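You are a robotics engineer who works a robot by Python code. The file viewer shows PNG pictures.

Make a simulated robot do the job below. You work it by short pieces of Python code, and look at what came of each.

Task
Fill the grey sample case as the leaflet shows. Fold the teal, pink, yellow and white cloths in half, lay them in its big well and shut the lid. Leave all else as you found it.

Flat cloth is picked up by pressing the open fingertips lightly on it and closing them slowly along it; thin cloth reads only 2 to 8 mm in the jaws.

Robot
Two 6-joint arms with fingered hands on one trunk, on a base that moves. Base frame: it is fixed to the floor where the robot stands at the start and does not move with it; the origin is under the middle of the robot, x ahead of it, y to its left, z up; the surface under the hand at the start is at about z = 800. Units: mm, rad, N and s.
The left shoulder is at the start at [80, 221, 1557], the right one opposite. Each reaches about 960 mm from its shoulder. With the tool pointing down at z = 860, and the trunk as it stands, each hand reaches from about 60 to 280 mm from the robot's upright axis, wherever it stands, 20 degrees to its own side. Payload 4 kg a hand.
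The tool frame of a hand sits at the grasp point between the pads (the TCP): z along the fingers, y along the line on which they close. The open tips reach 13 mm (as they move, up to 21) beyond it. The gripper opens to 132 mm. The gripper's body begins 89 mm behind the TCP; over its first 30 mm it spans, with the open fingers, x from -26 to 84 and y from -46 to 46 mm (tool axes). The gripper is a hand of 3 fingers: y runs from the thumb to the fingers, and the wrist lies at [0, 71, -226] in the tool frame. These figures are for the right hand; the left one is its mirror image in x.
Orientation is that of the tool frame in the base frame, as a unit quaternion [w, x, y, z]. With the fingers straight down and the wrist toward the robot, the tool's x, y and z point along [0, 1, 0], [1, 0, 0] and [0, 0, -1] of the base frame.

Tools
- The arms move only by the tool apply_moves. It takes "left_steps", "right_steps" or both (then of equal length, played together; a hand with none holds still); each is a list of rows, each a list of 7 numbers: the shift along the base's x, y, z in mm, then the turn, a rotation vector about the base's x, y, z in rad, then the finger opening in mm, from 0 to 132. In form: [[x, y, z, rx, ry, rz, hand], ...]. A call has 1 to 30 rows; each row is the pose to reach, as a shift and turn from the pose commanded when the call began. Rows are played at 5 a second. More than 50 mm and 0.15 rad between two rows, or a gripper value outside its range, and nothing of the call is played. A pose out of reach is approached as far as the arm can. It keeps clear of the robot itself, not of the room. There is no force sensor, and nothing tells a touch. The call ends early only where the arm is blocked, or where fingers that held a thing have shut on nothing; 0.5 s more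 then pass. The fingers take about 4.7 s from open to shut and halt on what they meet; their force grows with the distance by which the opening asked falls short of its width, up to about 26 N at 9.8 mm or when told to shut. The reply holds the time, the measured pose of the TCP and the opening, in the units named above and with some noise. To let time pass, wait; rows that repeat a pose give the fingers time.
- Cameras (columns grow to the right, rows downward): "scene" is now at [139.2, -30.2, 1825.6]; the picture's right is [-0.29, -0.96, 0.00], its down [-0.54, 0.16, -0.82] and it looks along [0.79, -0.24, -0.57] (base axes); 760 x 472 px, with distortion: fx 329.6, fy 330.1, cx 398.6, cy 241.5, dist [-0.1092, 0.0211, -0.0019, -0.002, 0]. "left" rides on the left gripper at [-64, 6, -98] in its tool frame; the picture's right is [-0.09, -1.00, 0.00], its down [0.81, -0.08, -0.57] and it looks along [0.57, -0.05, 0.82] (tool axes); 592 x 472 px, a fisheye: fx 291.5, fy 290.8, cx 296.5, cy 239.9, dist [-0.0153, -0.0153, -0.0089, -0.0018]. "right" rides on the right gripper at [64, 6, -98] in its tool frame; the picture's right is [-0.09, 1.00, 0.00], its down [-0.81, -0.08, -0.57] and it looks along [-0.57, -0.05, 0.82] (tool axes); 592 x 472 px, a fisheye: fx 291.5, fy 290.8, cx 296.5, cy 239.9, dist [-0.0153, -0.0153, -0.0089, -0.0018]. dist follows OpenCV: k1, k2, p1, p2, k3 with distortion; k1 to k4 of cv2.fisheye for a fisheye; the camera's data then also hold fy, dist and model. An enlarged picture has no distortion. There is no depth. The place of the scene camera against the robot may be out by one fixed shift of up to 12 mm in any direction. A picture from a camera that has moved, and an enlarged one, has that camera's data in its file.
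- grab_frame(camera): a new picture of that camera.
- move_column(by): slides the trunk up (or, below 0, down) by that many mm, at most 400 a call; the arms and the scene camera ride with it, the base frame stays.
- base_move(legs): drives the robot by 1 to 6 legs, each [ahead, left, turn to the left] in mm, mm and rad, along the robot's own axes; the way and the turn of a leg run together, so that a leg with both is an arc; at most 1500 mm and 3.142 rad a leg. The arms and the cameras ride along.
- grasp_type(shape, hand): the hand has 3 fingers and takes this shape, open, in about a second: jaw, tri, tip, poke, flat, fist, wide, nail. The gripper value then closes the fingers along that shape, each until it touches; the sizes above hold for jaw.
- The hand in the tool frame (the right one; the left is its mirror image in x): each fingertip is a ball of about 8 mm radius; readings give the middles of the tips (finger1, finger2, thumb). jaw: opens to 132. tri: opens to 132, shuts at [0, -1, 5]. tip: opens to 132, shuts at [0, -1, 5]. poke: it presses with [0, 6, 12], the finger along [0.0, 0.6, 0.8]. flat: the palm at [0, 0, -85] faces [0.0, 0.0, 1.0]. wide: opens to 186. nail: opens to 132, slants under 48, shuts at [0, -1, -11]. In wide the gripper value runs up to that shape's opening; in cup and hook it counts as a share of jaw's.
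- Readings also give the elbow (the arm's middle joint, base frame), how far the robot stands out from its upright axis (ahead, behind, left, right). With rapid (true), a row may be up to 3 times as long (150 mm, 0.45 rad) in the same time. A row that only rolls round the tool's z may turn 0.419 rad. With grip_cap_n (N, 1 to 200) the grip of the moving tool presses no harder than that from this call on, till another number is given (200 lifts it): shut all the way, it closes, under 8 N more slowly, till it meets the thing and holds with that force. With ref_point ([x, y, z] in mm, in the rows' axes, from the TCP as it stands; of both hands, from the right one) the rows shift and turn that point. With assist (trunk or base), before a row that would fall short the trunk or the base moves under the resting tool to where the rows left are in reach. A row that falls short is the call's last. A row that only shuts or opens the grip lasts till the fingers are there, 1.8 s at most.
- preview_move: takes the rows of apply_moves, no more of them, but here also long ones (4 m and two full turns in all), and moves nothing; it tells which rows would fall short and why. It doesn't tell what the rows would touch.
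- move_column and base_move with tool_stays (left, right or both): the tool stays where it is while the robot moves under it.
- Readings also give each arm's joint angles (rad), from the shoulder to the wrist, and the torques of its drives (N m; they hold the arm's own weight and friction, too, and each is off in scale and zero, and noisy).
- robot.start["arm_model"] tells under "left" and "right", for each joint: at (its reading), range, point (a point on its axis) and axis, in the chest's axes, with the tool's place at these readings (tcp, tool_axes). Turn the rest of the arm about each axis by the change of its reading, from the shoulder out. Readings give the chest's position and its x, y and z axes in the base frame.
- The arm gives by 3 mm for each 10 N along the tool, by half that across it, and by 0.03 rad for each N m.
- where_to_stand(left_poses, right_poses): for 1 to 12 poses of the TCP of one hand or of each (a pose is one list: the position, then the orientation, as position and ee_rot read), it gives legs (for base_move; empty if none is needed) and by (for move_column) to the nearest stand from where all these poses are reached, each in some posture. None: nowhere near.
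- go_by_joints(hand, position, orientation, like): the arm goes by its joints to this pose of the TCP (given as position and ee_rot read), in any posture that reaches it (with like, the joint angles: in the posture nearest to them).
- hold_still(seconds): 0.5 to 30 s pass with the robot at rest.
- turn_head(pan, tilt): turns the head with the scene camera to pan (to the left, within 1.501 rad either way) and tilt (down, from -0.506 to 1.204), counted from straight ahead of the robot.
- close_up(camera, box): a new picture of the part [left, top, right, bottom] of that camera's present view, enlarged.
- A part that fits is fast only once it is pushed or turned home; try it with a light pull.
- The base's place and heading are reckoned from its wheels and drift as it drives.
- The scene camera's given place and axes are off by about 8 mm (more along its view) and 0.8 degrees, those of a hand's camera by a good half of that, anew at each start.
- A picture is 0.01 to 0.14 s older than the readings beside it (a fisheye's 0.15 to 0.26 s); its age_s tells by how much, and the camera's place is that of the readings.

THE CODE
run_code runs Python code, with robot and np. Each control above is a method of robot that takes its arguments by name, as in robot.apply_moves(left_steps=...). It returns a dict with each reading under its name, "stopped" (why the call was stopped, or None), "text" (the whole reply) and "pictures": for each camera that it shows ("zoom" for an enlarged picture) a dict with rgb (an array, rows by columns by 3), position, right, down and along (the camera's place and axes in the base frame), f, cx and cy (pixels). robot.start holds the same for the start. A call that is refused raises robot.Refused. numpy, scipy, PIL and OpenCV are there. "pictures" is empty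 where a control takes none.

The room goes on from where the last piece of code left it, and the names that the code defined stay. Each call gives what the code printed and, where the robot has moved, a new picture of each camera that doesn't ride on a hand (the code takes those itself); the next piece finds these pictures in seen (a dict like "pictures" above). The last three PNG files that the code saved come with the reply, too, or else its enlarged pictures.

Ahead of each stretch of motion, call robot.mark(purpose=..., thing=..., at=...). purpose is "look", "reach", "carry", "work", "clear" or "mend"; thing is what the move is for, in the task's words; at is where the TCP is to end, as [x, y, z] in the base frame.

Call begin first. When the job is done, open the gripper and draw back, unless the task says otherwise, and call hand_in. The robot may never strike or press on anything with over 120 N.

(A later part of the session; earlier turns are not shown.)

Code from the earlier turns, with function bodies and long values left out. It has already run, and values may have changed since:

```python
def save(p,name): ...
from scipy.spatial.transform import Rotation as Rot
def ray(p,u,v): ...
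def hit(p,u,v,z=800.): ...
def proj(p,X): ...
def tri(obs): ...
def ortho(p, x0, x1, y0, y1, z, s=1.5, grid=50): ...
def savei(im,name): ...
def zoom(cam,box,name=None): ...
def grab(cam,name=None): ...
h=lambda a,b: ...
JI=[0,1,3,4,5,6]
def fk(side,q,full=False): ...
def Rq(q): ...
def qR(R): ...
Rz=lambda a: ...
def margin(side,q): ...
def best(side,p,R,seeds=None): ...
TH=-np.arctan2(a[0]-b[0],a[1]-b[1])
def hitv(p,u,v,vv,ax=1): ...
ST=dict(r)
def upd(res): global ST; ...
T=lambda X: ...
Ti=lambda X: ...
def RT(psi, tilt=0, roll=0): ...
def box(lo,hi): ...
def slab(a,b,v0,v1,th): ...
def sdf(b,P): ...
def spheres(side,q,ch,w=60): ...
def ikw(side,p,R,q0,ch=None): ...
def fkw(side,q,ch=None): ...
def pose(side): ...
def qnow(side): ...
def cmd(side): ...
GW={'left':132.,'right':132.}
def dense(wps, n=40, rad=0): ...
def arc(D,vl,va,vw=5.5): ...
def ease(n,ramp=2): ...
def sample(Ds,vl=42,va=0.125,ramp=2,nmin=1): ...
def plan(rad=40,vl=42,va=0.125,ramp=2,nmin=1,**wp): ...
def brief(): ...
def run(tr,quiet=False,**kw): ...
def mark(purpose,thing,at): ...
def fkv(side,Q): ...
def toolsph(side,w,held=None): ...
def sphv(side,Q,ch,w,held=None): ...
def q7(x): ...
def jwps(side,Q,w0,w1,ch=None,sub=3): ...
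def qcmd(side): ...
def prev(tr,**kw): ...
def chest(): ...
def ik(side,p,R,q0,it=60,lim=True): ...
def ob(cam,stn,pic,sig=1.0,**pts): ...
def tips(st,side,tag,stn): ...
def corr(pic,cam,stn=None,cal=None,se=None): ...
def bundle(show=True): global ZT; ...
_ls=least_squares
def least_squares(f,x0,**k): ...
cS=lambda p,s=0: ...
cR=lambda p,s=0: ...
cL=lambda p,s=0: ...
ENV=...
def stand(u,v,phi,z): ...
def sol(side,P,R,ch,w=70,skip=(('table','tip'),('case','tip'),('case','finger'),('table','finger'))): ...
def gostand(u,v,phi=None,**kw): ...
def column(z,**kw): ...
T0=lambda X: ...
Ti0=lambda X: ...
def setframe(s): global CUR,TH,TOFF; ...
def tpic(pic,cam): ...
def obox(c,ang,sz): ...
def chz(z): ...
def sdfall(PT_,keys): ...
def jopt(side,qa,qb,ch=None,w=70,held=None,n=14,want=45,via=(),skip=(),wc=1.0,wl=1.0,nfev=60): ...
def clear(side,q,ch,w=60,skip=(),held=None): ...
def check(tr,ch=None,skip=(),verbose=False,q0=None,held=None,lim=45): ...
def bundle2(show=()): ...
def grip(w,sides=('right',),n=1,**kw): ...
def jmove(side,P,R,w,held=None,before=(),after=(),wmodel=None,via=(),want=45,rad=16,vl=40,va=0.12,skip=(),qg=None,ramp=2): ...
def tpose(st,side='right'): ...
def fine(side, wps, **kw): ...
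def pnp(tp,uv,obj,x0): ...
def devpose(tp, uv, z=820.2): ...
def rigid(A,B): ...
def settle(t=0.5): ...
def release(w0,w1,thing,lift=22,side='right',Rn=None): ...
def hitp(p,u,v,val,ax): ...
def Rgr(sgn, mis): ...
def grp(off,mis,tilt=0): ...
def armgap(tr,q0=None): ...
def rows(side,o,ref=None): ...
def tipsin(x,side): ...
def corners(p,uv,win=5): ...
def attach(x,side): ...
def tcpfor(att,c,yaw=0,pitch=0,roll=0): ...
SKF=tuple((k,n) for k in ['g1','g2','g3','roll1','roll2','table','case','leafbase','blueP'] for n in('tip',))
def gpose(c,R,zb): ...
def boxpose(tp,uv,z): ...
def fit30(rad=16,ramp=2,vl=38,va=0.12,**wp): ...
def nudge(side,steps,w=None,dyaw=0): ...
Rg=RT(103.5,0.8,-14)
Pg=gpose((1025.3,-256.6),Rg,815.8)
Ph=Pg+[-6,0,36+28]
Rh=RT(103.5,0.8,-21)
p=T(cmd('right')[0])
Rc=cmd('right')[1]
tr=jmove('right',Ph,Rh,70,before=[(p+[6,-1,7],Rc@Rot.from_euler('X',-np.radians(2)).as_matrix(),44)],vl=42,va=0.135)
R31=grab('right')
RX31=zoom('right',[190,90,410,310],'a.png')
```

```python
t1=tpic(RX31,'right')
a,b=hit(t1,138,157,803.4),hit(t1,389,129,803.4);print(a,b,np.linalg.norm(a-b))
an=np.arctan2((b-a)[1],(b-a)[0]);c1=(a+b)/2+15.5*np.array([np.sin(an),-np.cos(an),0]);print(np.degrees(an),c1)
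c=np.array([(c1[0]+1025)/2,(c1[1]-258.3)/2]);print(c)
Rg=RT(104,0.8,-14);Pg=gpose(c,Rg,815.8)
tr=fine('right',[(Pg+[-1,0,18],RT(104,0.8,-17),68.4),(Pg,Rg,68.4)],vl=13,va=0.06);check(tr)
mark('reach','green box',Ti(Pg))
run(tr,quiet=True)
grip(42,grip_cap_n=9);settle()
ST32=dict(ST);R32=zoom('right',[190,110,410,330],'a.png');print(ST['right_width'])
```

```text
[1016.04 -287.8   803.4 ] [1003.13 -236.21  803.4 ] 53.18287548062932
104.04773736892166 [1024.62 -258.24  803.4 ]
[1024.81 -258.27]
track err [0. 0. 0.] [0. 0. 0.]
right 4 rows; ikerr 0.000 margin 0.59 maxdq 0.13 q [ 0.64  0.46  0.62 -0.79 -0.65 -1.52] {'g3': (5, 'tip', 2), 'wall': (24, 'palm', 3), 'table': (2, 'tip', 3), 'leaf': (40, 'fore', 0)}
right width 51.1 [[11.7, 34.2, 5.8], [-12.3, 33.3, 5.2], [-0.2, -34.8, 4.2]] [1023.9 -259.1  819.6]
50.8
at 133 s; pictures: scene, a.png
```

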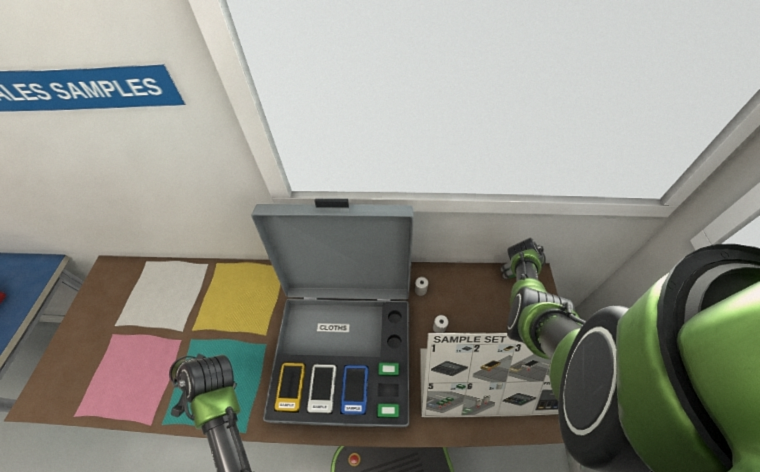

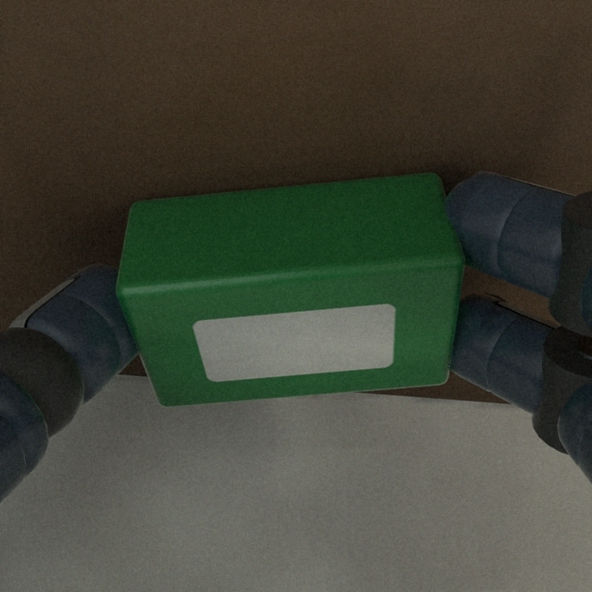

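```python
t1=tpic(R32,'right')
a,b=hit(t1,129,201,803.4),hit(t1,441,172,803.4);an=np.arctan2((b-a)[1],(b-a)[0]);c1=(a+b)/2+15.5*np.array([np.sin(an),-np.cos(an),0]);print(np.degrees(an),c1,np.linalg.norm(a-b))
OBJ3=[[-15.5,-26.6,0],[-15.5,26.6,0],[15.5,-26.6,0],[15.5,26.6,0],[-15.5,-26.6,-22],[-15.5,26.6,-22]]
UV3=[(115,289),(466,257),(160,408),(449,385),(129,201),(441,172)]
x=pnp(t1,UV3,OBJ3,[1025,-258,825,0,0,0.25]);tipsin(x,'right')
x=np.r_[c1[:2],825.3,0,0,an-np.pi/2];att=attach(x,'right')
HG=[list(att[0]+att[1]@np.array([0,a,-10]))+[17] for a in(-13,0,13)]
ENV.pop('g3')
mark('carry','green box',Ti([634,169,863]))
column(1583)
Pp,Rp=tcpfor(att,(634,169,868),0)
Ph,Rh=tcpfor(att,(637,170,893),0);Rh=Rh@Rot.from_euler('X',-np.radians(6)).as_matrix()
p=T(cmd('right')[0])
tr=jmove('right',Ph,Rh,42,held=HG,wmodel=54,before=[(p+[-8,2,8],RT(103,1,-17),42)],after=[(Pp,Rp,42)],vl=38,va=0.125,want=40)
print(np.array([T(o[0]) for o in tr['right']]).round(0))
```

```text
103.95520212333761 [1025.15 -258.76  803.4 ] 53.80988323071492
pnp pos [1025.  -258.7  825.5] rot deg [ 0.1  0.5 14.3] res 1.5
[array([-10.9,  34.3, -14.3]), array([12.2, 33.3, -7.7]), array([  0. , -34.8, -10.2])]
goal [-0.96 -0.25  1.65 -0.39 -1.9  -0.26] 0.11
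right 21 rows; ikerr 0.000 margin 0.08 maxdq 0.15 q [-0.99 -0.17  1.48 -0.39 -1.93 -0.21] {'table': (28, 'held', 0), 'wall': (29, 'held', 0), 'sill': (39, 'wrist', 0), 'leaf': (32, 'cam', 12), 'roll2': (39, 'held', 9), 'lid': (35, 'tip', 10), 'case': (0, 'held', 20), 'gP3': (21, 'tip', 20), 'gP1': (20, 'tip', 20), 'blueP': (25, 'tip', 20)}
every row is in reach
right fingertips at the last pose, as now bent (base frame): [[655.0, 5.0, 856.0], [677.0, -2.0, 862.0], [646.0, -64.0, 859.0]]
[[1017. -255.  853.]
 [1006. -235.  859.]
 [ 992. -202.  867.]
 [ 977. -170.  875.]
 [ 960. -139.  883.]
 [ 944. -107.  890.]
 [ 927.  -76.  897.]
 [ 910.  -44.  903.]
 [ 894.  -12.  909.]
 [ 878.   20.  913.]
 [ 864.   54.  916.]
 [ 851.   87.  918.]
 [ 835.  120.  921.]
 [ 812.  148.  923.]
 [ 781.  167.  925.]
 [ 747.  178.  923.]
 [ 711.  180.  916.]
 [ 677.  178.  906.]
 [ 644.  172.  891.]
 [ 634.  169.  872.]
 [ 633.  169.  862.]]
at 134 s; pictures: scene
```

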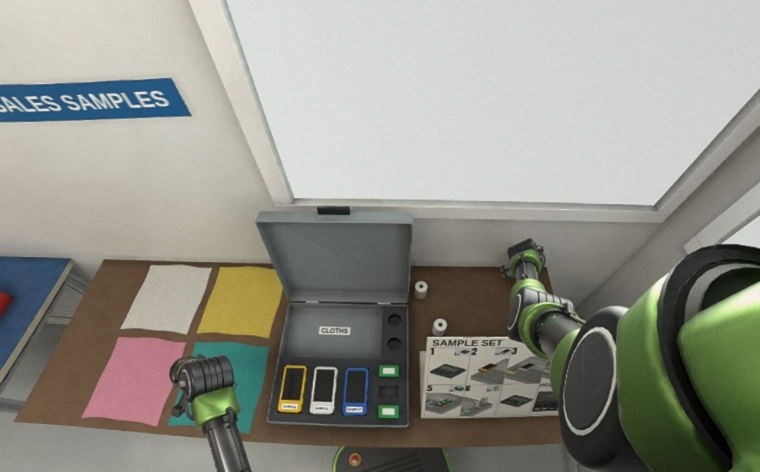

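```python
run(tr,quiet=True);settle();brief()
R33=grab('right');RX33=zoom('right',[190,110,410,330],'a.png')
savei(ortho(tpic(R33,'right'),560,740,100,260,836,s=4,grid=10),'b.png')
Y33=zoom('scene',[355,355,425,425],'c.png')
```

```text
left T [ 609.4  599.7 1003.7] w 72.7 q [ 0.2  -0.35  2.02 -0.68 -1.09 -2.19] cmd err 
right T [632.2 171.5 868.4] w 49.0 q [-0.99 -0.17  1.5  -0.39 -1.93 -0.21] cmd err [-0.4  2.4  6.1]
chest [ 352.3  140.  1582.6] robot [377.7, 23.7, -0.004] clock 139.2 stopped None
at 139 s; pictures: scene, a.png, b.png, c.png
```

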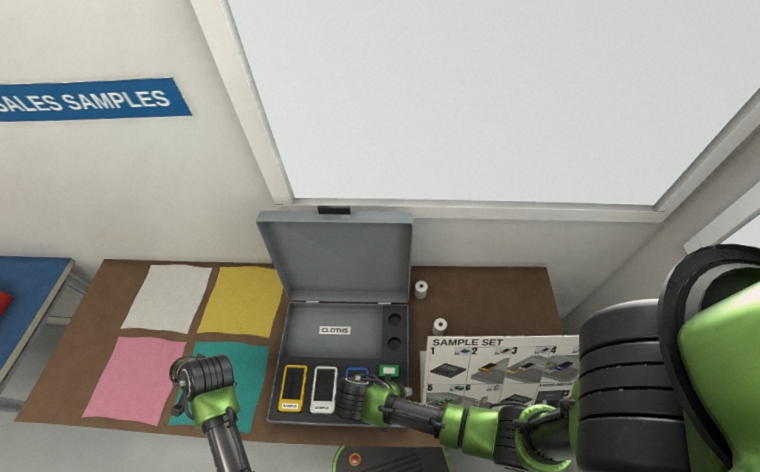

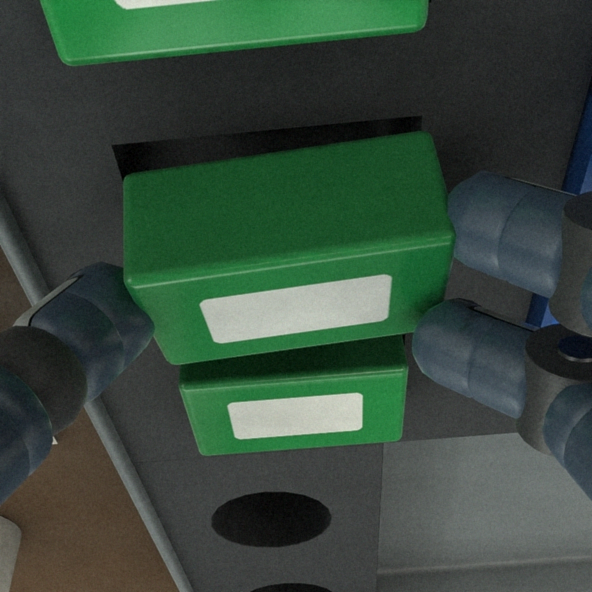

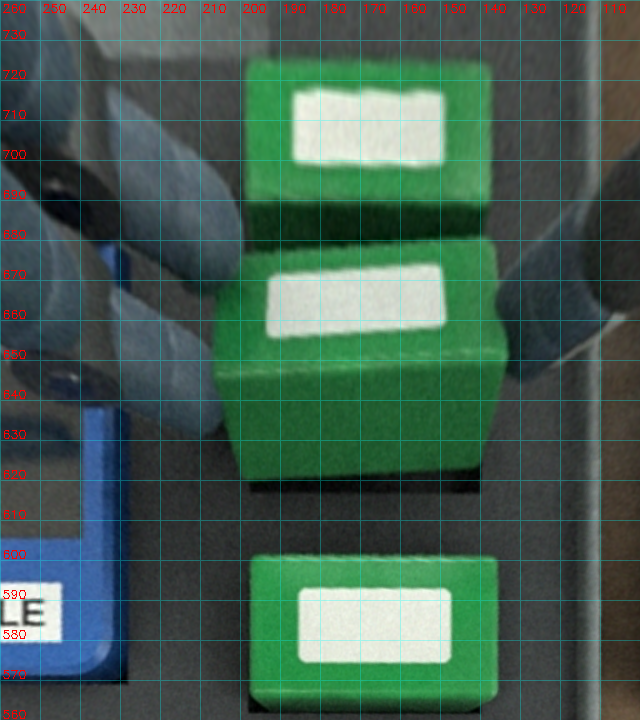

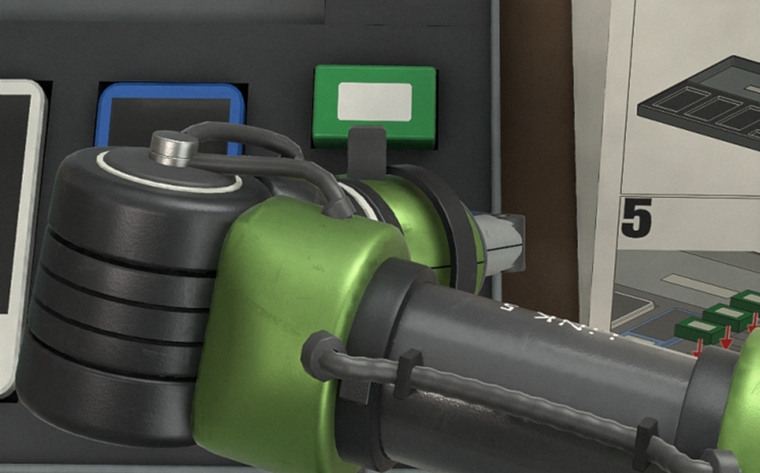

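```python
t1=tpic(RX33,'right')
OBJ4=[[-15.5,-26.6,0],[-15.5,26.6,0],[15.5,-26.6,0],[-15.5,-26.6,-22],[-15.5,26.6,-22],[-8,-16.7,0],[-8,16.7,0],[8,16.7,0],[8,-16.7,0]]
x=pnp(t1,[(123,283),(456,237),(167,367),(123,177),(431,130),(198,300),(391,273),(389,321),(212,344)],OBJ4,[634,169,865,0,0,0]);tipsin(x,'right')
Rd=Rot.from_rotvec(x[3:]).as_matrix()
for c_ in [(-15.5,26.6,-22),(-15.5,-26.6,-22),(15.5,26.6,-22),(15.5,-26.6,-22)]: print(c_,(x[:3]+Rd@c_).round(1))
print(hit(t1,111,145,836),hit(t1,421,116,836))
print(clear('right',qnow('right'),chest(),50)[:6],ST['right_joint torques'],ST['right_elbow'])
print(np.degrees(Rot.from_matrix(Rz(-TH)@pose('right')[1]@cmd('right')[1].T@Rz(TH)).as_rotvec()))
```

```text
pnp pos [634.9 171.7 865.8] rot deg [-2.2 14.   1.3] res 3.7
[array([-10.4,  34.6,  -6.8]), array([ 9.9, 29.3,  5.6]), array([ -2. , -33.4,  -3.7])]
(-15.5, 26.6, -22) [613.8 197.1 847.3]
(-15.5, -26.6, -22) [615.2 144.  849.2]
(15.5, 26.6, -22) [643.9 197.7 839.8]
(15.5, -26.6, -22) [645.3 144.5 841.6]
[616.83 139.82 836.  ] [617.28 197.82 836.  ]
[(11, 'case', 'tip'), (21, 'blueP', 'tip'), (23, 'gP1', 'tip'), (24, 'gP3', 'tip'), (35, 'leaf', 'finger'), (49, 'table', 'tip')] [0.38, 0.49, 0.35, 4.2, 0.52, -0.24, -0.86] [442.0, -218.0, 1207.0]
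[ 0.49 -0.26  0.08]
at 139 s; pictures: none, as the robot has not moved
```

```python
x[2]-=2.0;x[0]+=1.5
att=attach(x,'right')
w_=[tcpfor(att,(636,170.5,867),1,11,-2),tcpfor(att,(635,168.8,864),0,3,0),tcpfor(att,(634.6,168.8,860),0,2,0)]
tr=plan(rad=4,vl=8,va=0.07,ramp=1,right=[(Ti(a),b,42) for a,b in w_]);check(tr,skip=('case',));prev(tr)
print(np.array([T(o[0]) for o in tr['right']]).round(1))
```

```text
right 5 rows; ikerr 0.000 margin 0.07 maxdq 0.08 q [-1.14 -0.2   1.47 -0.44 -1.9   0.06] {'gP1': (18, 'tip', 4), 'gP3': (23, 'tip', 0), 'blueP': (25, 'tip', 4), 'leaf': (33, 'finger', 3), 'table': (44, 'tip', 4)}
every row is in reach
right fingertips at the last pose, as now bent (base frame): [[655.0, 5.0, 857.0], [673.0, -7.0, 868.0], [643.0, -62.0, 859.0]]
[[632.3 169.5 865.8]
 [631.5 170.  870.9]
 [630.8 169.3 869.4]
 [630.1 168.6 867.2]
 [629.6 168.5 863.6]]
at 139 s; pictures: scene
```

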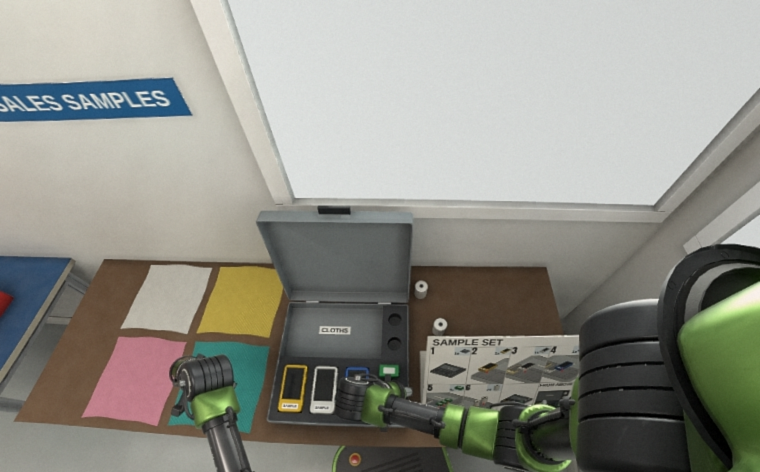

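```python
mark('mend','green box',tr['right'][-1][0])
run({'right':tr['right'][:3]},quiet=True);settle();brief();print(ST['right_joint torques'])
RX34=zoom('right',[190,110,410,330],'a.png');Y34=zoom('scene',[355,355,425,425],'c.png')
```

```text
left T [ 610.   599.8 1003.7] w 72.7 q [ 0.2  -0.35  2.02 -0.68 -1.09 -2.19] cmd err 
right T [631.3 169.6 870.3] w 48.2 q [-1.08 -0.2   1.51 -0.43 -1.92 -0.06] cmd err [0.5 0.3 0.9]
chest [ 353.3  140.1 1582.5] robot [377.7, 23.7, -0.004] clock 141.5 stopped None
[0.07, 3.51, 0.57, 8.81, -0.5, -0.63, -0.49]
at 142 s; pictures: scene, a.png, c.png
```

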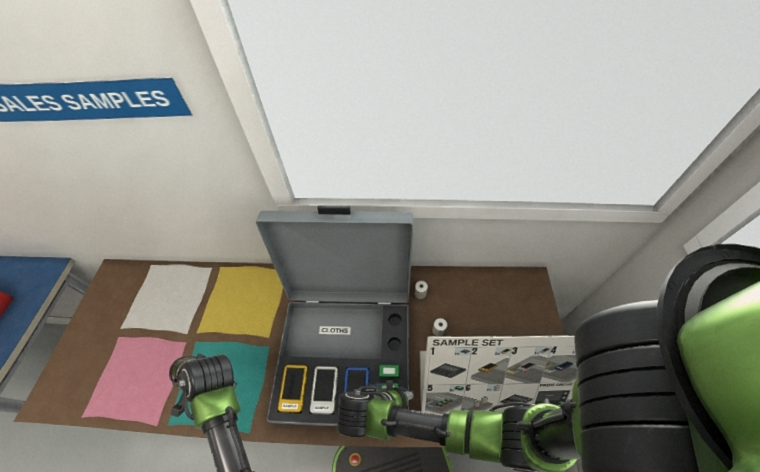

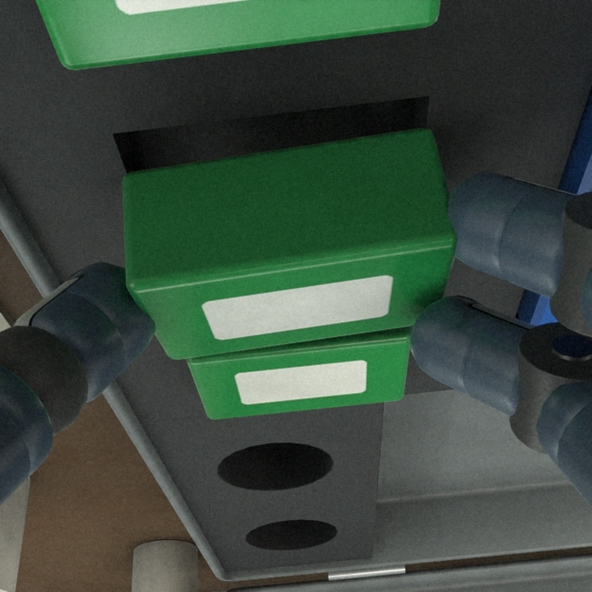

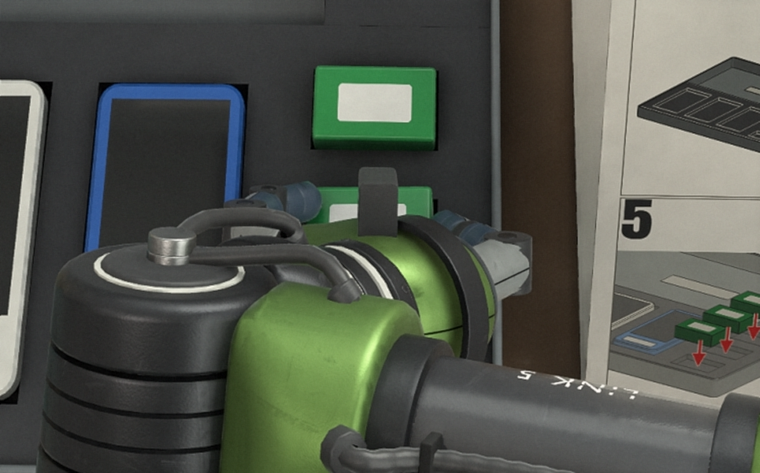

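```python
t1=tpic(RX34,'right');ts=tpic(Y34,'scene')
uvh=[(125,286),(457,236),(169,361),(124,175),(432,127),(201,303),(392,274),(389,317),(214,341)]
Oh=np.array(OBJ4);Os=np.array([[15.5,-26.6,0],[8,16.7,0],[8,-16.7,0]]);uvs=[(431,186),(330,204),(407,203)]
def f(x):
    R=Rot.from_rotvec(x[3:]).as_matrix()
    return np.r_[(proj(t1,Oh@R.T+x[:3])-uvh).ravel()/2,(proj(ts,Os@R.T+x[:3])-uvs).ravel()]
r_=_ls(f,np.array([635,169,864,0,0,0.]));x=r_.x;print(x[:3],np.degrees(x[3:]),np.abs(r_.fun).max());tipsin(x,'right')
pa,pb=hit(t1,113,134,836),hit(t1,429,97,836);print(pa,pb)
att=attach(x,'right');c=(pa+pb)/2+[17.3,0,0]
w_=[tcpfor(att,(c[0],c[1],860.5),0,1,0),tcpfor(att,(c[0],c[1],852),0,1,0)]
tr=fine('right',[(a,b,42) for a,b in w_],vl=5,va=0.06,rad=0);check(tr,skip=('case',));prev(tr)
print(np.array([T(o[0]) for o in tr['right']]).round(1))
```

```text
[635.4  170.08 866.65] [-1.36  9.43  1.06] 2.0663439478440466
[array([-11.2,  34.4,  -5.9]), array([ 8.6, 28.2,  7.6]), array([ -3.4, -33.6,  -2.8])]
[617.1  139.82 836.  ] [617.4  197.89 836.  ]
track err [0.5 0.3 0.9] [-0.04  0.    0.2 ]
right 6 rows; ikerr 0.000 margin 0.09 maxdq 0.07 q [-1.19 -0.19  1.41 -0.45 -1.88  0.16] {'gP1': (12, 'tip', 5), 'blueP': (21, 'tip', 5), 'gP3': (22, 'tip', 5), 'leaf': (32, 'finger', 3), 'table': (34, 'tip', 5)}
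every row is in reach
right fingertips at the last pose, as now bent (base frame): [[655.0, 4.0, 847.0], [673.0, -8.0, 859.0], [643.0, -62.0, 850.0]]
[[630.6 169.1 868.2]
 [630.1 168.7 865.9]
 [629.7 168.3 863.6]
 [629.4 168.1 860.4]
 [629.4 168.1 856.2]
 [629.4 168.1 854.1]]
at 142 s; pictures: scene
```

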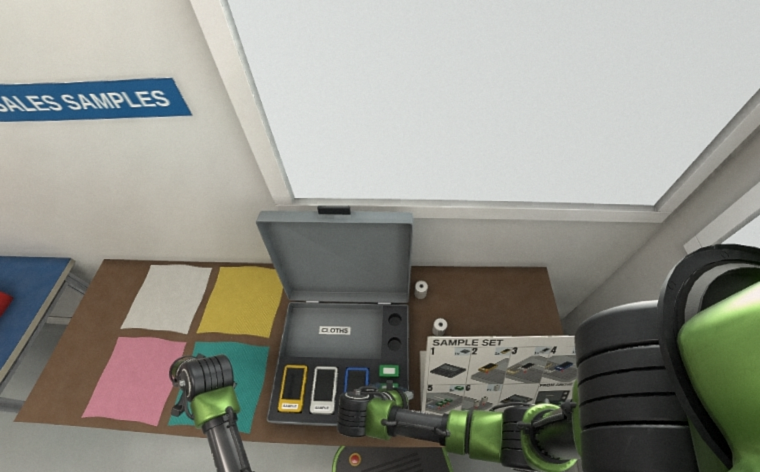

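```python
mark('carry','green box',tr['right'][-1][0])
run(tr);print(ST['right_joint torques'])
RX35=zoom('right',[190,110,410,330],'a.png');Y35=zoom('scene',[355,355,425,425],'c.png')
```

```text
left T [ 610.1  599.9 1003.6] w 72.7 q [ 0.2  -0.35  2.02 -0.68 -1.09 -2.19] cmd err 
right T [630.5 168.4 855.2] w 48.2 q [-1.18 -0.19  1.41 -0.46 -1.87  0.15] cmd err [1.1 0.3 1.1]
chest [ 353.2  140.2 1582.5] robot [377.7, 23.7, -0.004] clock 143.1 stopped None
[0.22, 3.1, 0.44, 7.91, -0.62, -0.63, -0.43]
at 143 s; pictures: scene, a.png, c.png
```

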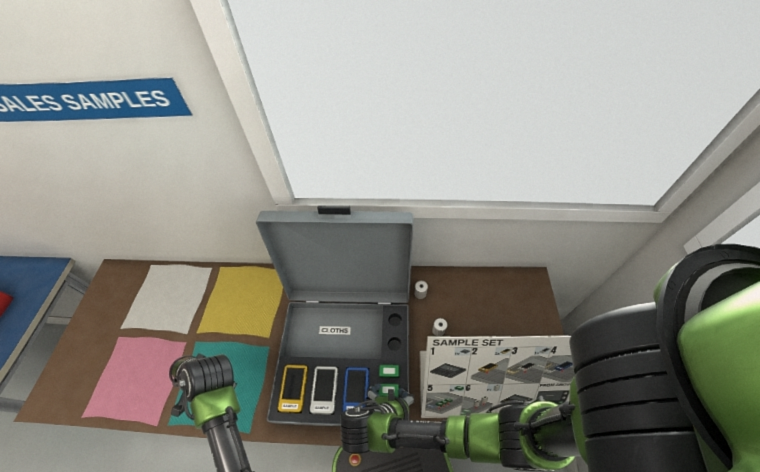

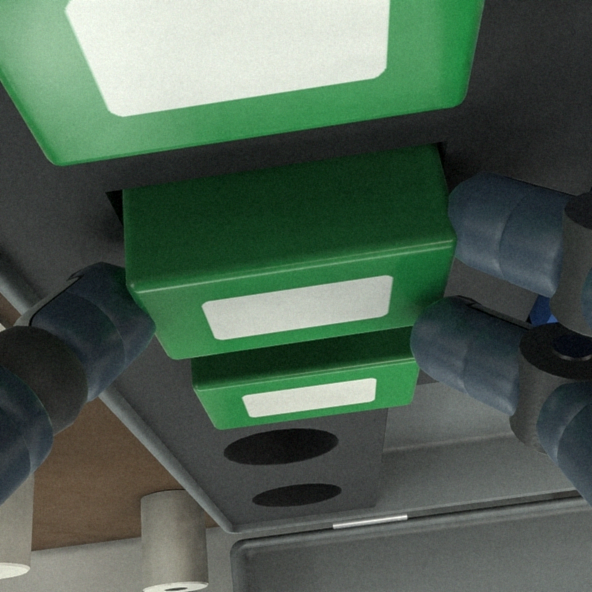

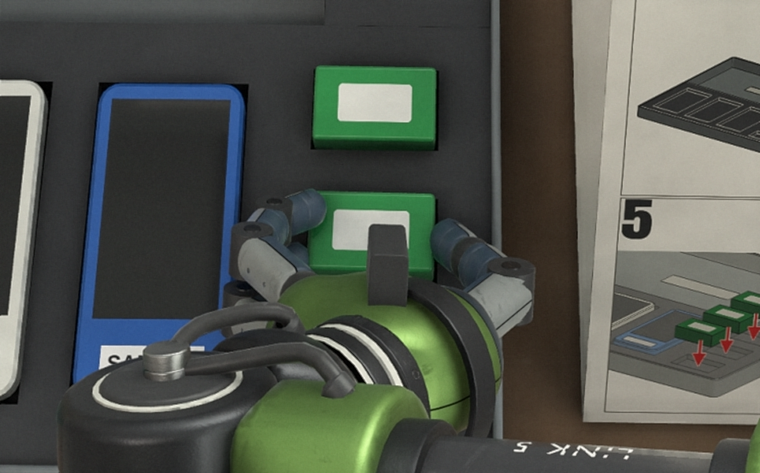

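```python
Rc=cmd('right')[1]
release(48.2,64,'green box',lift=26,Rn=Rc@Rot.from_euler('X',-np.radians(3)).as_matrix())
ENV['gP2']=obox([634,169,839],90,[54,31.5,22]);ENV['roll1']=obox([958,70.3,831],0,[36,36,55])
SKF=tuple((k,n) for k in ['roll1','roll2','table','case'] for n in('tip','finger','palm'))
ch=chest()
def score(side,P,R,w):
    s=sol(side,P,R,ch,w,SKF)
    return None if s is None or s[1]<0.08 else (s[2][0][0],s[2][0][1:],round(float(s[1]),2),round(float(s[0][6]),2))
for name,c,zb in[('roll2',(827,14.2),843),('roll1',(958,70.3),843),('h1',(772.4,155.3),858),('h2',(851.8,155.5),858)]:
  for rl in(-14,0,14):
    out=[]
    for psi in range(-180,180,20):
        R=RT(psi,0,rl);s=score('right',gpose(c,R,zb),R,54)
        if s and s[0]>5: out.append((psi,s[0],s[3]))
    print(name,rl,out)
```

```text
left T [ 609.9  599.5 1003.8] w 72.7 q [ 0.2  -0.35  2.02 -0.68 -1.09 -2.19] cmd err 
right T [630.  167.9 880.3] w 63.7 q [-1.19 -0.25  1.55 -0.47 -1.89  0.12] cmd err [ 0.6 -0.1  0.2]
chest [ 353.1  139.6 1582.5] robot [377.7, 23.7, -0.004] clock 145.2 stopped None
roll2 -14 [(-100, 15, 1.62), (-80, 26, 1.39), (-60, 26, 1.15), (40, 8, -0.2)]
roll2 0 [(-60, 14, 0.99), (-40, 22, 0.72), (-20, 28, 0.44), (60, 10, -0.71), (80, 8, -0.97)]
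roll2 14 [(-20, 16, 0.22), (40, 27, -0.63), (120, 6, -1.6)]
roll1 -14 [(-160, 18, 2.6), (-140, 14, 2.16), (-120, 7, 1.82), (160, 6, -2.22)]
roll1 0 []
roll1 14 []
h1 -14 [(-80, 13, 1.72), (-60, 11, 1.48), (-20, 9, 1.0), (80, 48, -0.43), (100, 38, -0.7), (120, 22, -0.97), (140, 18, -1.26)]
h1 0 [(-180, 18, -2.08), (-60, 6, 1.34), (-40, 14, 1.09), (-20, 19, 0.82), (0, 24, 0.54), (80, 49, -0.65), (100, 42, -0.93), (120, 32, -1.19), (140, 26, -1.44), (160, 24, -1.73)]
h1 14 [(-180, 25, -2.06), (-160, 22, -2.38), (-140, 20, -2.85), (0, 15, 0.32), (80, 27, -0.84), (100, 43, -1.1), (120, 33, -1.34), (140, 27, -1.57), (160, 25, -1.81)]
h2 -14 [(60, 8, -0.24), (80, 18, -0.53), (100, 29, -0.81), (120, 18, -1.09), (140, 8, -1.4)]
h2 0 [(100, 16, -1.0), (120, 13, -1.27)]
h2 14 []
at 145 s; pictures: scene
```

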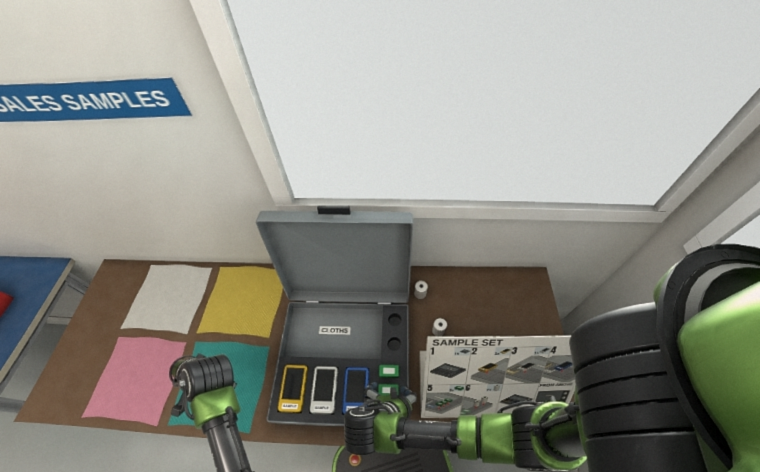

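```python
def score(side,P,R,w):
    s=sol(side,P,R,ch,w,SKF)
    return None if s is None or s[1]<0.08 else (s[2][0][0],s[2][0][1:],round(float(s[1]),2),round(float(s[0][6]),2))
c=(958,70.3)
for side in('right','left'):
  for rl in(-26,-18,-10,10,18,26):
    out=[]
    for psi in range(-180,180,10):
        R=RT(psi,0,rl);s=score(side,gpose(c,R,843),R,54)
        if s and s[0]>9: out.append((psi,s[0],s[1][1],s[3]))
    print(side,rl,out)
```

```text
right -26 [(-180, 17, 'fore', 2.87), (-170, 25, 'tip', 2.6), (-160, 31, 'tip', 2.38), (-150, 30, 'flange', 2.19), (-140, 18, 'cam', 2.0)]
right -18 [(-170, 24, 'tip', 2.79), (-160, 25, 'palm', 2.52), (-150, 23, 'palm', 2.31), (-140, 20, 'palm', 2.12), (-130, 12, 'cam', 1.95), (170, 12, 'tip', -2.72)]
right -10 [(-180, 11, 'palm', -2.89), (-160, 10, 'palm', 2.69), (170, 11, 'finger', -2.51)]
right 10 []
right 18 []
right 26 []
left -26 []
left -18 []
left -10 []
left 10 []
left 18 []
left 26 []
at 145 s; pictures: none, as the robot has not moved
```

```python
for name,c,zb,rls,pss in[('h1',(772.4,155.3),858,(-18,-24),range(-130,-20,10)),('h2',(851.8,155.5),858,(-7,-10),range(80,125,10)),('roll2',(827,14.2),843,(-7,-10),range(-80,10,10))]:
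  for rl in rls:
    out=[]
    for psi in pss:
        R=RT(psi,0,rl);s=score('right',gpose(c,R,zb),R,54)
        if s: out.append((psi,s[0],s[1][1],s[2]))
    print(name,rl,out)
```

```text
h1 -18 [(-130, -11, 'fore', 0.62), (-120, -3, 'fore', 0.78), (-110, 0, 'fore', 0.86), (-100, 7, 'fore', 0.75), (-90, 12, 'fore', 0.65), (-80, 12, 'wrist', 0.55), (-70, 2, 'wrist', 0.46), (-60, -2, 'wrist', 0.38), (-50, -5, 'wrist', 0.31), (-40, -5, 'wrist', 0.25), (-30, -2, 'wrist', 0.19)]
h1 -24 [(-130, -9, 'fore', 0.67), (-120, -4, 'fore', 0.8), (-110, 3, 'fore', 0.78), (-100, 5, 'cam', 0.68), (-90, 2, 'cam', 0.59), (-80, -11, 'wrist', 0.5), (-70, -19, 'wrist', 0.42), (-60, -23, 'wrist', 0.36), (-50, -24, 'wrist', 0.29), (-40, -21, 'wrist', 0.24), (-30, -15, 'wrist', 0.19)]
h2 -7 [(80, 18, 'tip', 0.26), (90, 23, 'tip', 0.33), (100, 29, 'tip', 0.41), (110, 23, 'tip', 0.51), (120, 18, 'tip', 0.61)]
h2 -10 [(80, 18, 'tip', 0.27), (90, 24, 'tip', 0.34), (100, 29, 'tip', 0.43), (110, 23, 'tip', 0.53), (120, 18, 'tip', 0.64)]
roll2 -7 [(-80, 16, 'fore', 0.46), (-70, 20, 'fore', 0.38), (-60, 24, 'fore', 0.3), (-50, 23, 'cam', 0.24), (-40, 18, 'cam', 0.18), (-30, 19, 'cam', 0.14), (-20, 26, 'cam', 0.1)]
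roll2 -10 [(-80, 19, 'fore', 0.43), (-70, 24, 'fore', 0.36), (-60, 29, 'fore', 0.29), (-50, 18, 'cam', 0.23), (-40, 12, 'cam', 0.18), (-30, 14, 'cam', 0.13), (-20, 19, 'wrist', 0.1)]
at 145 s; pictures: none, as the robot has not moved
```

```python
def rpose(c,R,zb):  # roll axis lies 1.3 mm toward the fingers
    return gpose(c,R,zb)-(Rz(-TH)@R)[:,1]*1.3
Rg=RT(42,0.5,14);Pg=rpose((827,14.2),Rg,841)
s=sol('right',Pg,Rg,chest(),56,());print(s[0][JI],s[1],s[2][:5])
Ph=Pg+[2,0,42];Rh=RT(42,6,14);s=sol('right',Ph,Rh,chest(),56,());print(s[0][JI],s[1],s[2][:5])
p=T(cmd('right')[0]);Rc=cmd('right')[1]
tr=jmove('right',Ph,Rh,58,before=[(p+[4,0,7],Rc,64)],vl=38,va=0.125)
print(np.array([T(o[0]) for o in tr['right']]).round(0))
Y36=zoom('scene',[355,355,425,425],'c.png')
```

```text
[ 0.15  0.22  0.98 -0.2  -1.9  -0.66] 0.1082091249436472 [(2, 'roll2', 'tip'), (27, 'lid', 'wrist'), (27, 'table', 'tip'), (39, 'leaf', 'fore'), (39, 'leafbase', 'tip')]
[ 0.18  0.11  1.27 -0.17 -2.   -0.71] 0.008573771169653854 [(13, 'roll2', 'tip'), (47, 'lid', 'wrist'), (48, 'leaf', 'fore'), (60, 'strut2', 'tip'), (64, 'sill', 'wrist')]
goal [ 0.18  0.11  1.27 -0.17 -2.   -0.71] 0.01
right 14 rows; ikerr 0.000 margin 0.01 maxdq 0.16 q [ 0.18  0.11  1.27 -0.17 -2.   -0.71] {'gP2': (23, 'tip', 0), 'leaf': (29, 'finger', 0), 'case': (30, 'tip', 0), 'blueP': (34, 'tip', 0), 'gP3': (37, 'tip', 1), 'gP1': (42, 'tip', 0), 'roll2': (14, 'tip', 13), 'lid': (40, 'wrist', 9)}
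every row is in reach
right fingertips at the last pose, as now bent (base frame): [[825.0, -213.0, 891.0], [835.0, -234.0, 885.0], [757.0, -255.0, 881.0]]
[[636. 171. 889.]
 [651. 183. 903.]
 [678. 200. 919.]
 [710. 213. 929.]
 [744. 221. 934.]
 [776. 219. 934.]
 [802. 206. 931.]
 [818. 178. 924.]
 [821. 143. 917.]
 [819. 108. 910.]
 [820.  75. 904.]
 [823.  43. 897.]
 [827.  23. 891.]
 [829.  12. 888.]]
at 145 s; pictures: scene, c.png
```

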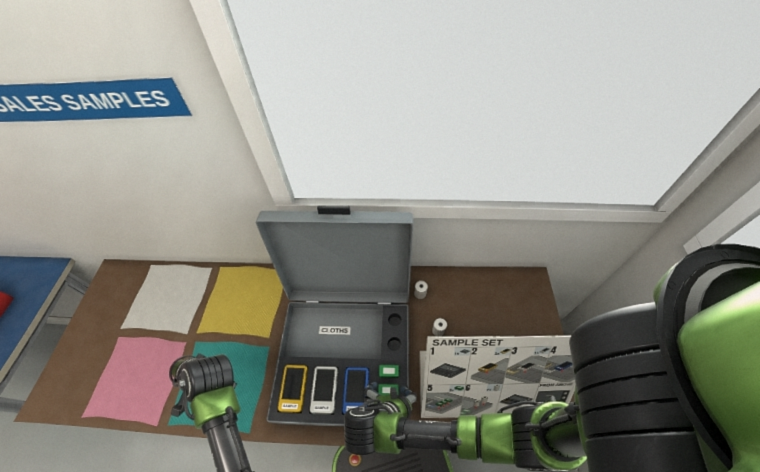

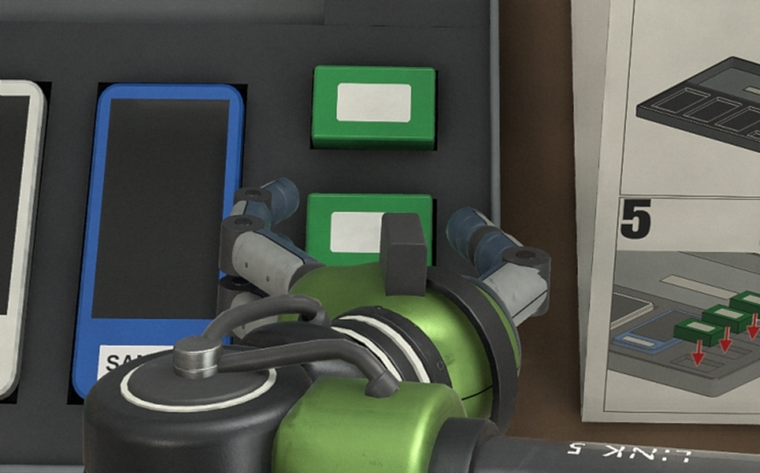

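```python
Ph=Pg+[2,0,46];Rh=RT(42,12,14)
tr=jmove('right',Ph,Rh,58,before=[(p+[4,0,7],Rc,64)],after=[(Pg+[0,0,20],RT(42,5,14),57)],vl=36,va=0.12)
mark('reach','paper roll',Ti(Pg))
run(tr,quiet=True)
tr=plan(rad=0,vl=10,va=0.05,ramp=1,right=[(Ti(Pg),Rg,55)]);check(tr)
run(tr,quiet=True)
grip(27,grip_cap_n=9);settle()
ST37=dict(ST);R37=zoom('right',[190,110,410,330],'a.png');print(ST['right_width'])
```

```text
goal [ 0.22  0.05  1.37 -0.12 -1.95 -0.73] 0.06
right 15 rows; ikerr 0.000 margin 0.06 maxdq 0.16 q [ 0.18  0.14  1.17 -0.18 -1.94 -0.69] {'gP2': (23, 'tip', 0), 'leaf': (29, 'finger', 0), 'case': (30, 'tip', 0), 'blueP': (34, 'tip', 0), 'gP3': (38, 'tip', 0), 'gP1': (41, 'tip', 0), 'roll2': (2, 'tip', 14), 'lid': (38, 'wrist', 9)}
every row is in reach
right fingertips at the last pose, as now bent (base frame): [[823.0, -212.0, 868.0], [833.0, -233.0, 862.0], [755.0, -254.0, 859.0]]
right 4 rows; ikerr 0.000 margin 0.07 maxdq 0.06 q [ 0.15  0.22  0.99 -0.21 -1.9  -0.66] {'roll2': (2, 'tip', 0), 'leaf': (39, 'fore', 0), 'lid': (27, 'wrist', 3), 'table': (27, 'tip', 3), 'leafbase': (40, 'tip', 3)}
right width 34.2 [[11.6, 24.7, 5.8], [-11.7, 24.9, 4.8], [0.1, -25.3, 4.1]] [827.8  12.5 846.2]
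34.2
at 152 s; pictures: scene, a.png
```

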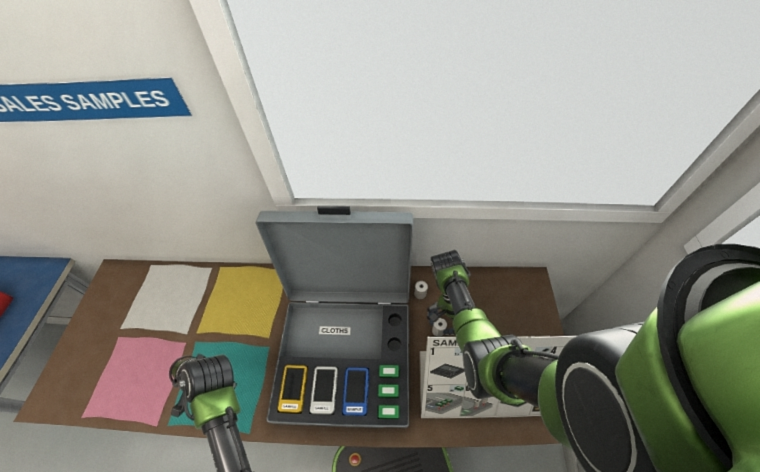

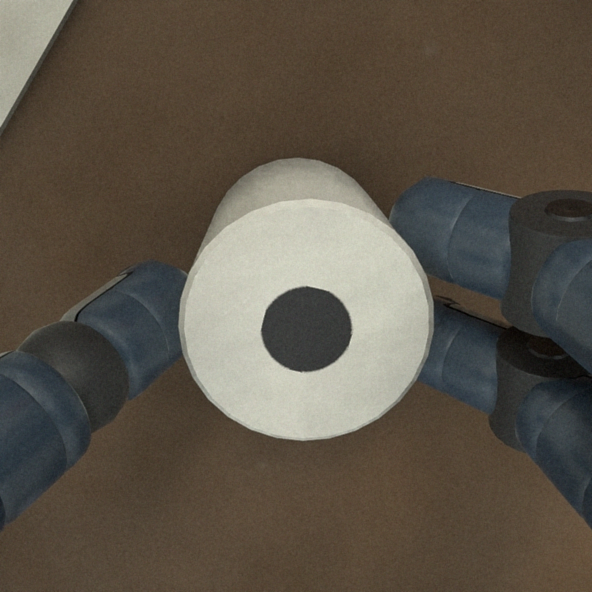

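```python
t1=tpic(R37,'right');c=hit(t1,306.5,329,858.2);print(c)
x=np.r_[c,0,0,0];att=attach(x,'right')
HR=[list(att[0]+att[1]@np.array([0,0,a]))+[22] for a in(-14,-28,-38)]
ENV.pop('roll2')
Pp,Rp=tcpfor(att,(772.4,155.3,900),58)
p=T(cmd('right')[0])
tr=jmove('right',Pp+[2,-2,14],Rp,27,held=HR,wmodel=36,before=[(p+[0,0,18],RT(44,4,14),27),(p+[0,0,48],RT(50,11,14),27)],after=[(Pp,Rp,27)],vl=26,va=0.1,want=30)
print(np.array([T(o[0]) for o in tr['right']]).round(0))
```

```text
[828.4   14.07 858.2 ]
goal [-0.4   0.15  1.26 -0.5  -1.93 -1.18] 0.07
right 17 rows; ikerr 0.000 margin 0.06 maxdq 0.14 q [-0.41  0.16  1.2  -0.49 -1.9  -1.15] {'table': (2, 'held', 0), 'lid': (31, 'wrist', 0), 'leaf': (29, 'cam', 11), 'leafbase': (44, 'held', 0), 'case': (0, 'held', 16)}
every row is in reach
right fingertips at the last pose, as now bent (base frame): [[775.0, -61.0, 888.0], [798.0, -65.0, 882.0], [780.0, -113.0, 885.0]]
[[827.  12. 854.]
 [827.  12. 870.]
 [827.  13. 890.]
 [829.  21. 894.]
 [832.  31. 896.]
 [833.  41. 899.]
 [835.  51. 902.]
 [835.  63. 907.]
 [835.  75. 911.]
 [834.  88. 916.]
 [831. 103. 921.]
 [826. 118. 923.]
 [815. 134. 923.]
 [800. 145. 916.]
 [785. 150. 907.]
 [775. 153. 896.]
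 [773. 154. 888.]]
at 152 s; pictures: scene
```

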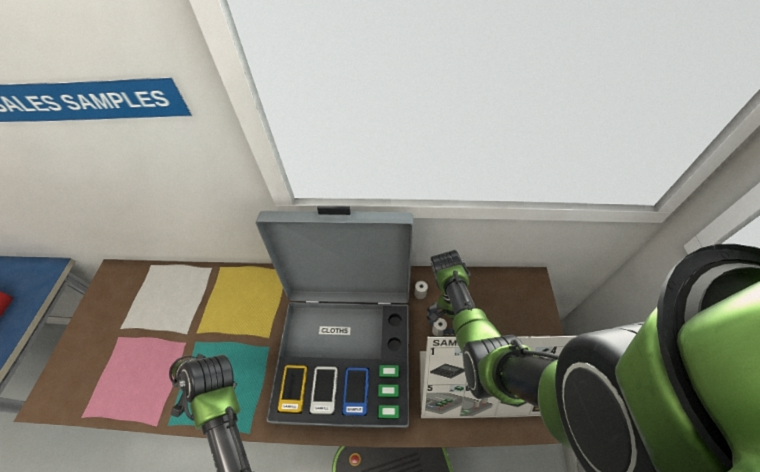

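```python
mark('carry','paper roll',Ti(Pp))
run(tr,quiet=True);settle();brief()
RX38=zoom('right',[190,110,410,330],'a.png');Y38=zoom('scene',[365,305,430,370],'c.png')
```

```text
left T [ 610.3  600.  1003.5] w 72.7 q [ 0.2  -0.35  2.03 -0.68 -1.09 -2.19] cmd err 
right T [773.5 154.1 889.3] w 34.2 q [-0.41  0.16  1.2  -0.49 -1.89 -1.15] cmd err [0.3 0.2 1.1]
chest [ 354.3  140.6 1582.5] robot [377.7, 23.7, -0.004] clock 156.6 stopped None
at 157 s; pictures: scene, a.png, c.png
```

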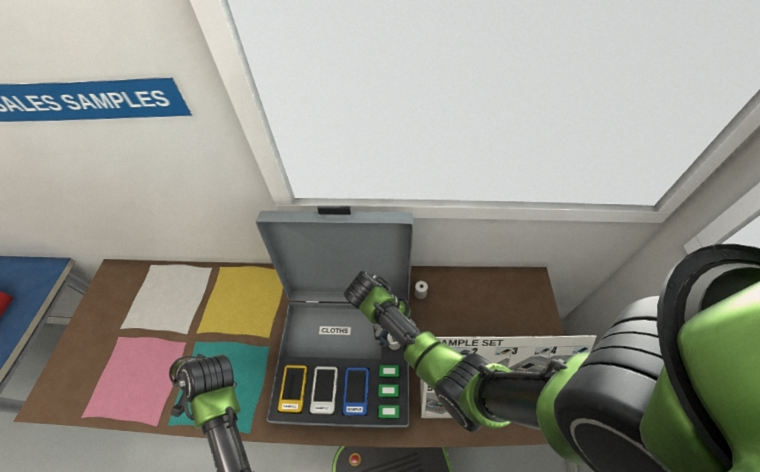

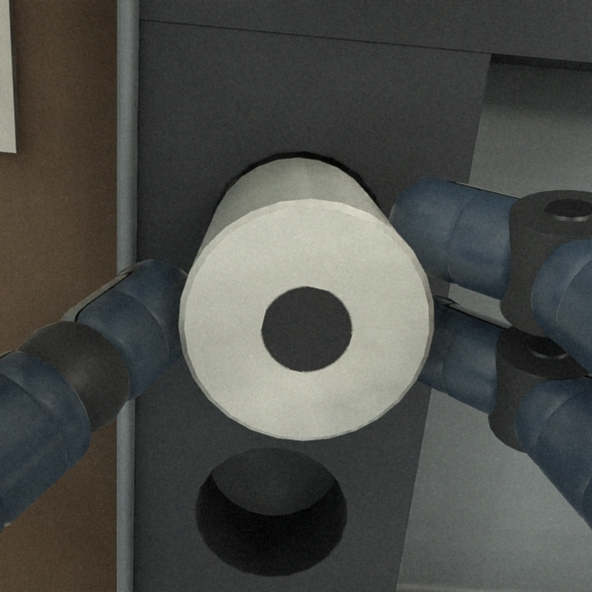

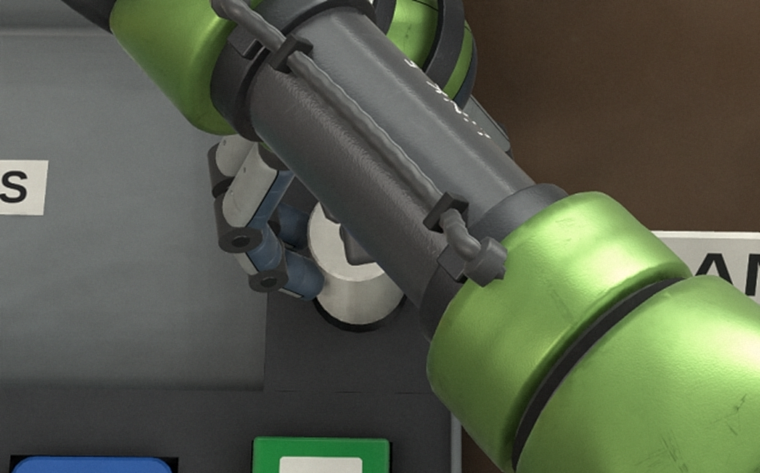

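```python
def circ(tp,uv,z,r=None):
    P=np.array([hit(tp,u,v,z)[:2] for u,v in uv])
    f=(lambda x:np.linalg.norm(P-x[:2],axis=1)-(r or x[2]))
    x=_ls(f,np.r_[P.mean(0),20.]).x;return np.r_[x[:2],r or x[2]].round(1)
t0=tpic(R37,'right');t1=tpic(RX38,'right')
print('h2',circ(t1,[(196,511),(347,511),(272,447),(271,577)],836))
print('h1 arc',circ(t1,[(303,152),(250,167),(355,171),(376,200)],836,21.5))
arcb=[(297,157),(250,171),(344,173),(224,196),(371,202)]
print('foot on table',circ(t0,arcb,803.2),'top',circ(t0,[(178,319),(434,319),(306,199),(304,441)],857.5))
zt=858.2+(T(ST['right_position'])[2]-T(ST37['right_position'])[2])
print('foot',circ(t1,arcb,zt-55),'top',hit(t1,306.5,329,zt))
```

```text
h2 [849.8 154.8  21.4]
h1 arc [772.3 155.4  21.5]
foot on table [826.5  14.4  19.6] top [828.4  14.   19.9]
foot [770.9 154.5  19.6] top [772.67 155.79 901.1 ]
at 157 s; pictures: none, as the robot has not moved
```

```python
d=901.1-866.5
tr=nudge('right',[(0.4,0.4,-3),(0.5,0.5,-8),(0.5,0.5,-13),(0.3,0.3,-20),(0,0,-27),(0,0,-32),(0,0,-d)])
check(tr,skip=('case',))
mark('carry','paper roll',tr['right'][-1][0]);run(tr)
RX39=zoom('right',[190,110,410,330],'a.png');Y39=zoom('scene',[365,305,430,370],'c.png')
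```

```text
right 7 rows; ikerr 0.000 margin 0.12 maxdq 0.03 q [-0.41  0.2   1.03 -0.47 -1.79 -1.09] {'gP3': (44, 'tip', 5), 'table': (35, 'tip', 6)}
left T [ 610.2  600.  1003.5] w 72.7 q [ 0.2  -0.35  2.03 -0.68 -1.09 -2.19] cmd err 
right T [774.2 154.9 855. ] w 32.4 q [-0.41  0.21  1.03 -0.47 -1.78 -1.1 ] cmd err [1.1 1.  1.4]
chest [ 354.3  140.6 1582.5] robot [377.7, 23.7, -0.004] clock 158.5 stopped None
at 158 s; pictures: scene, a.png, c.png
```

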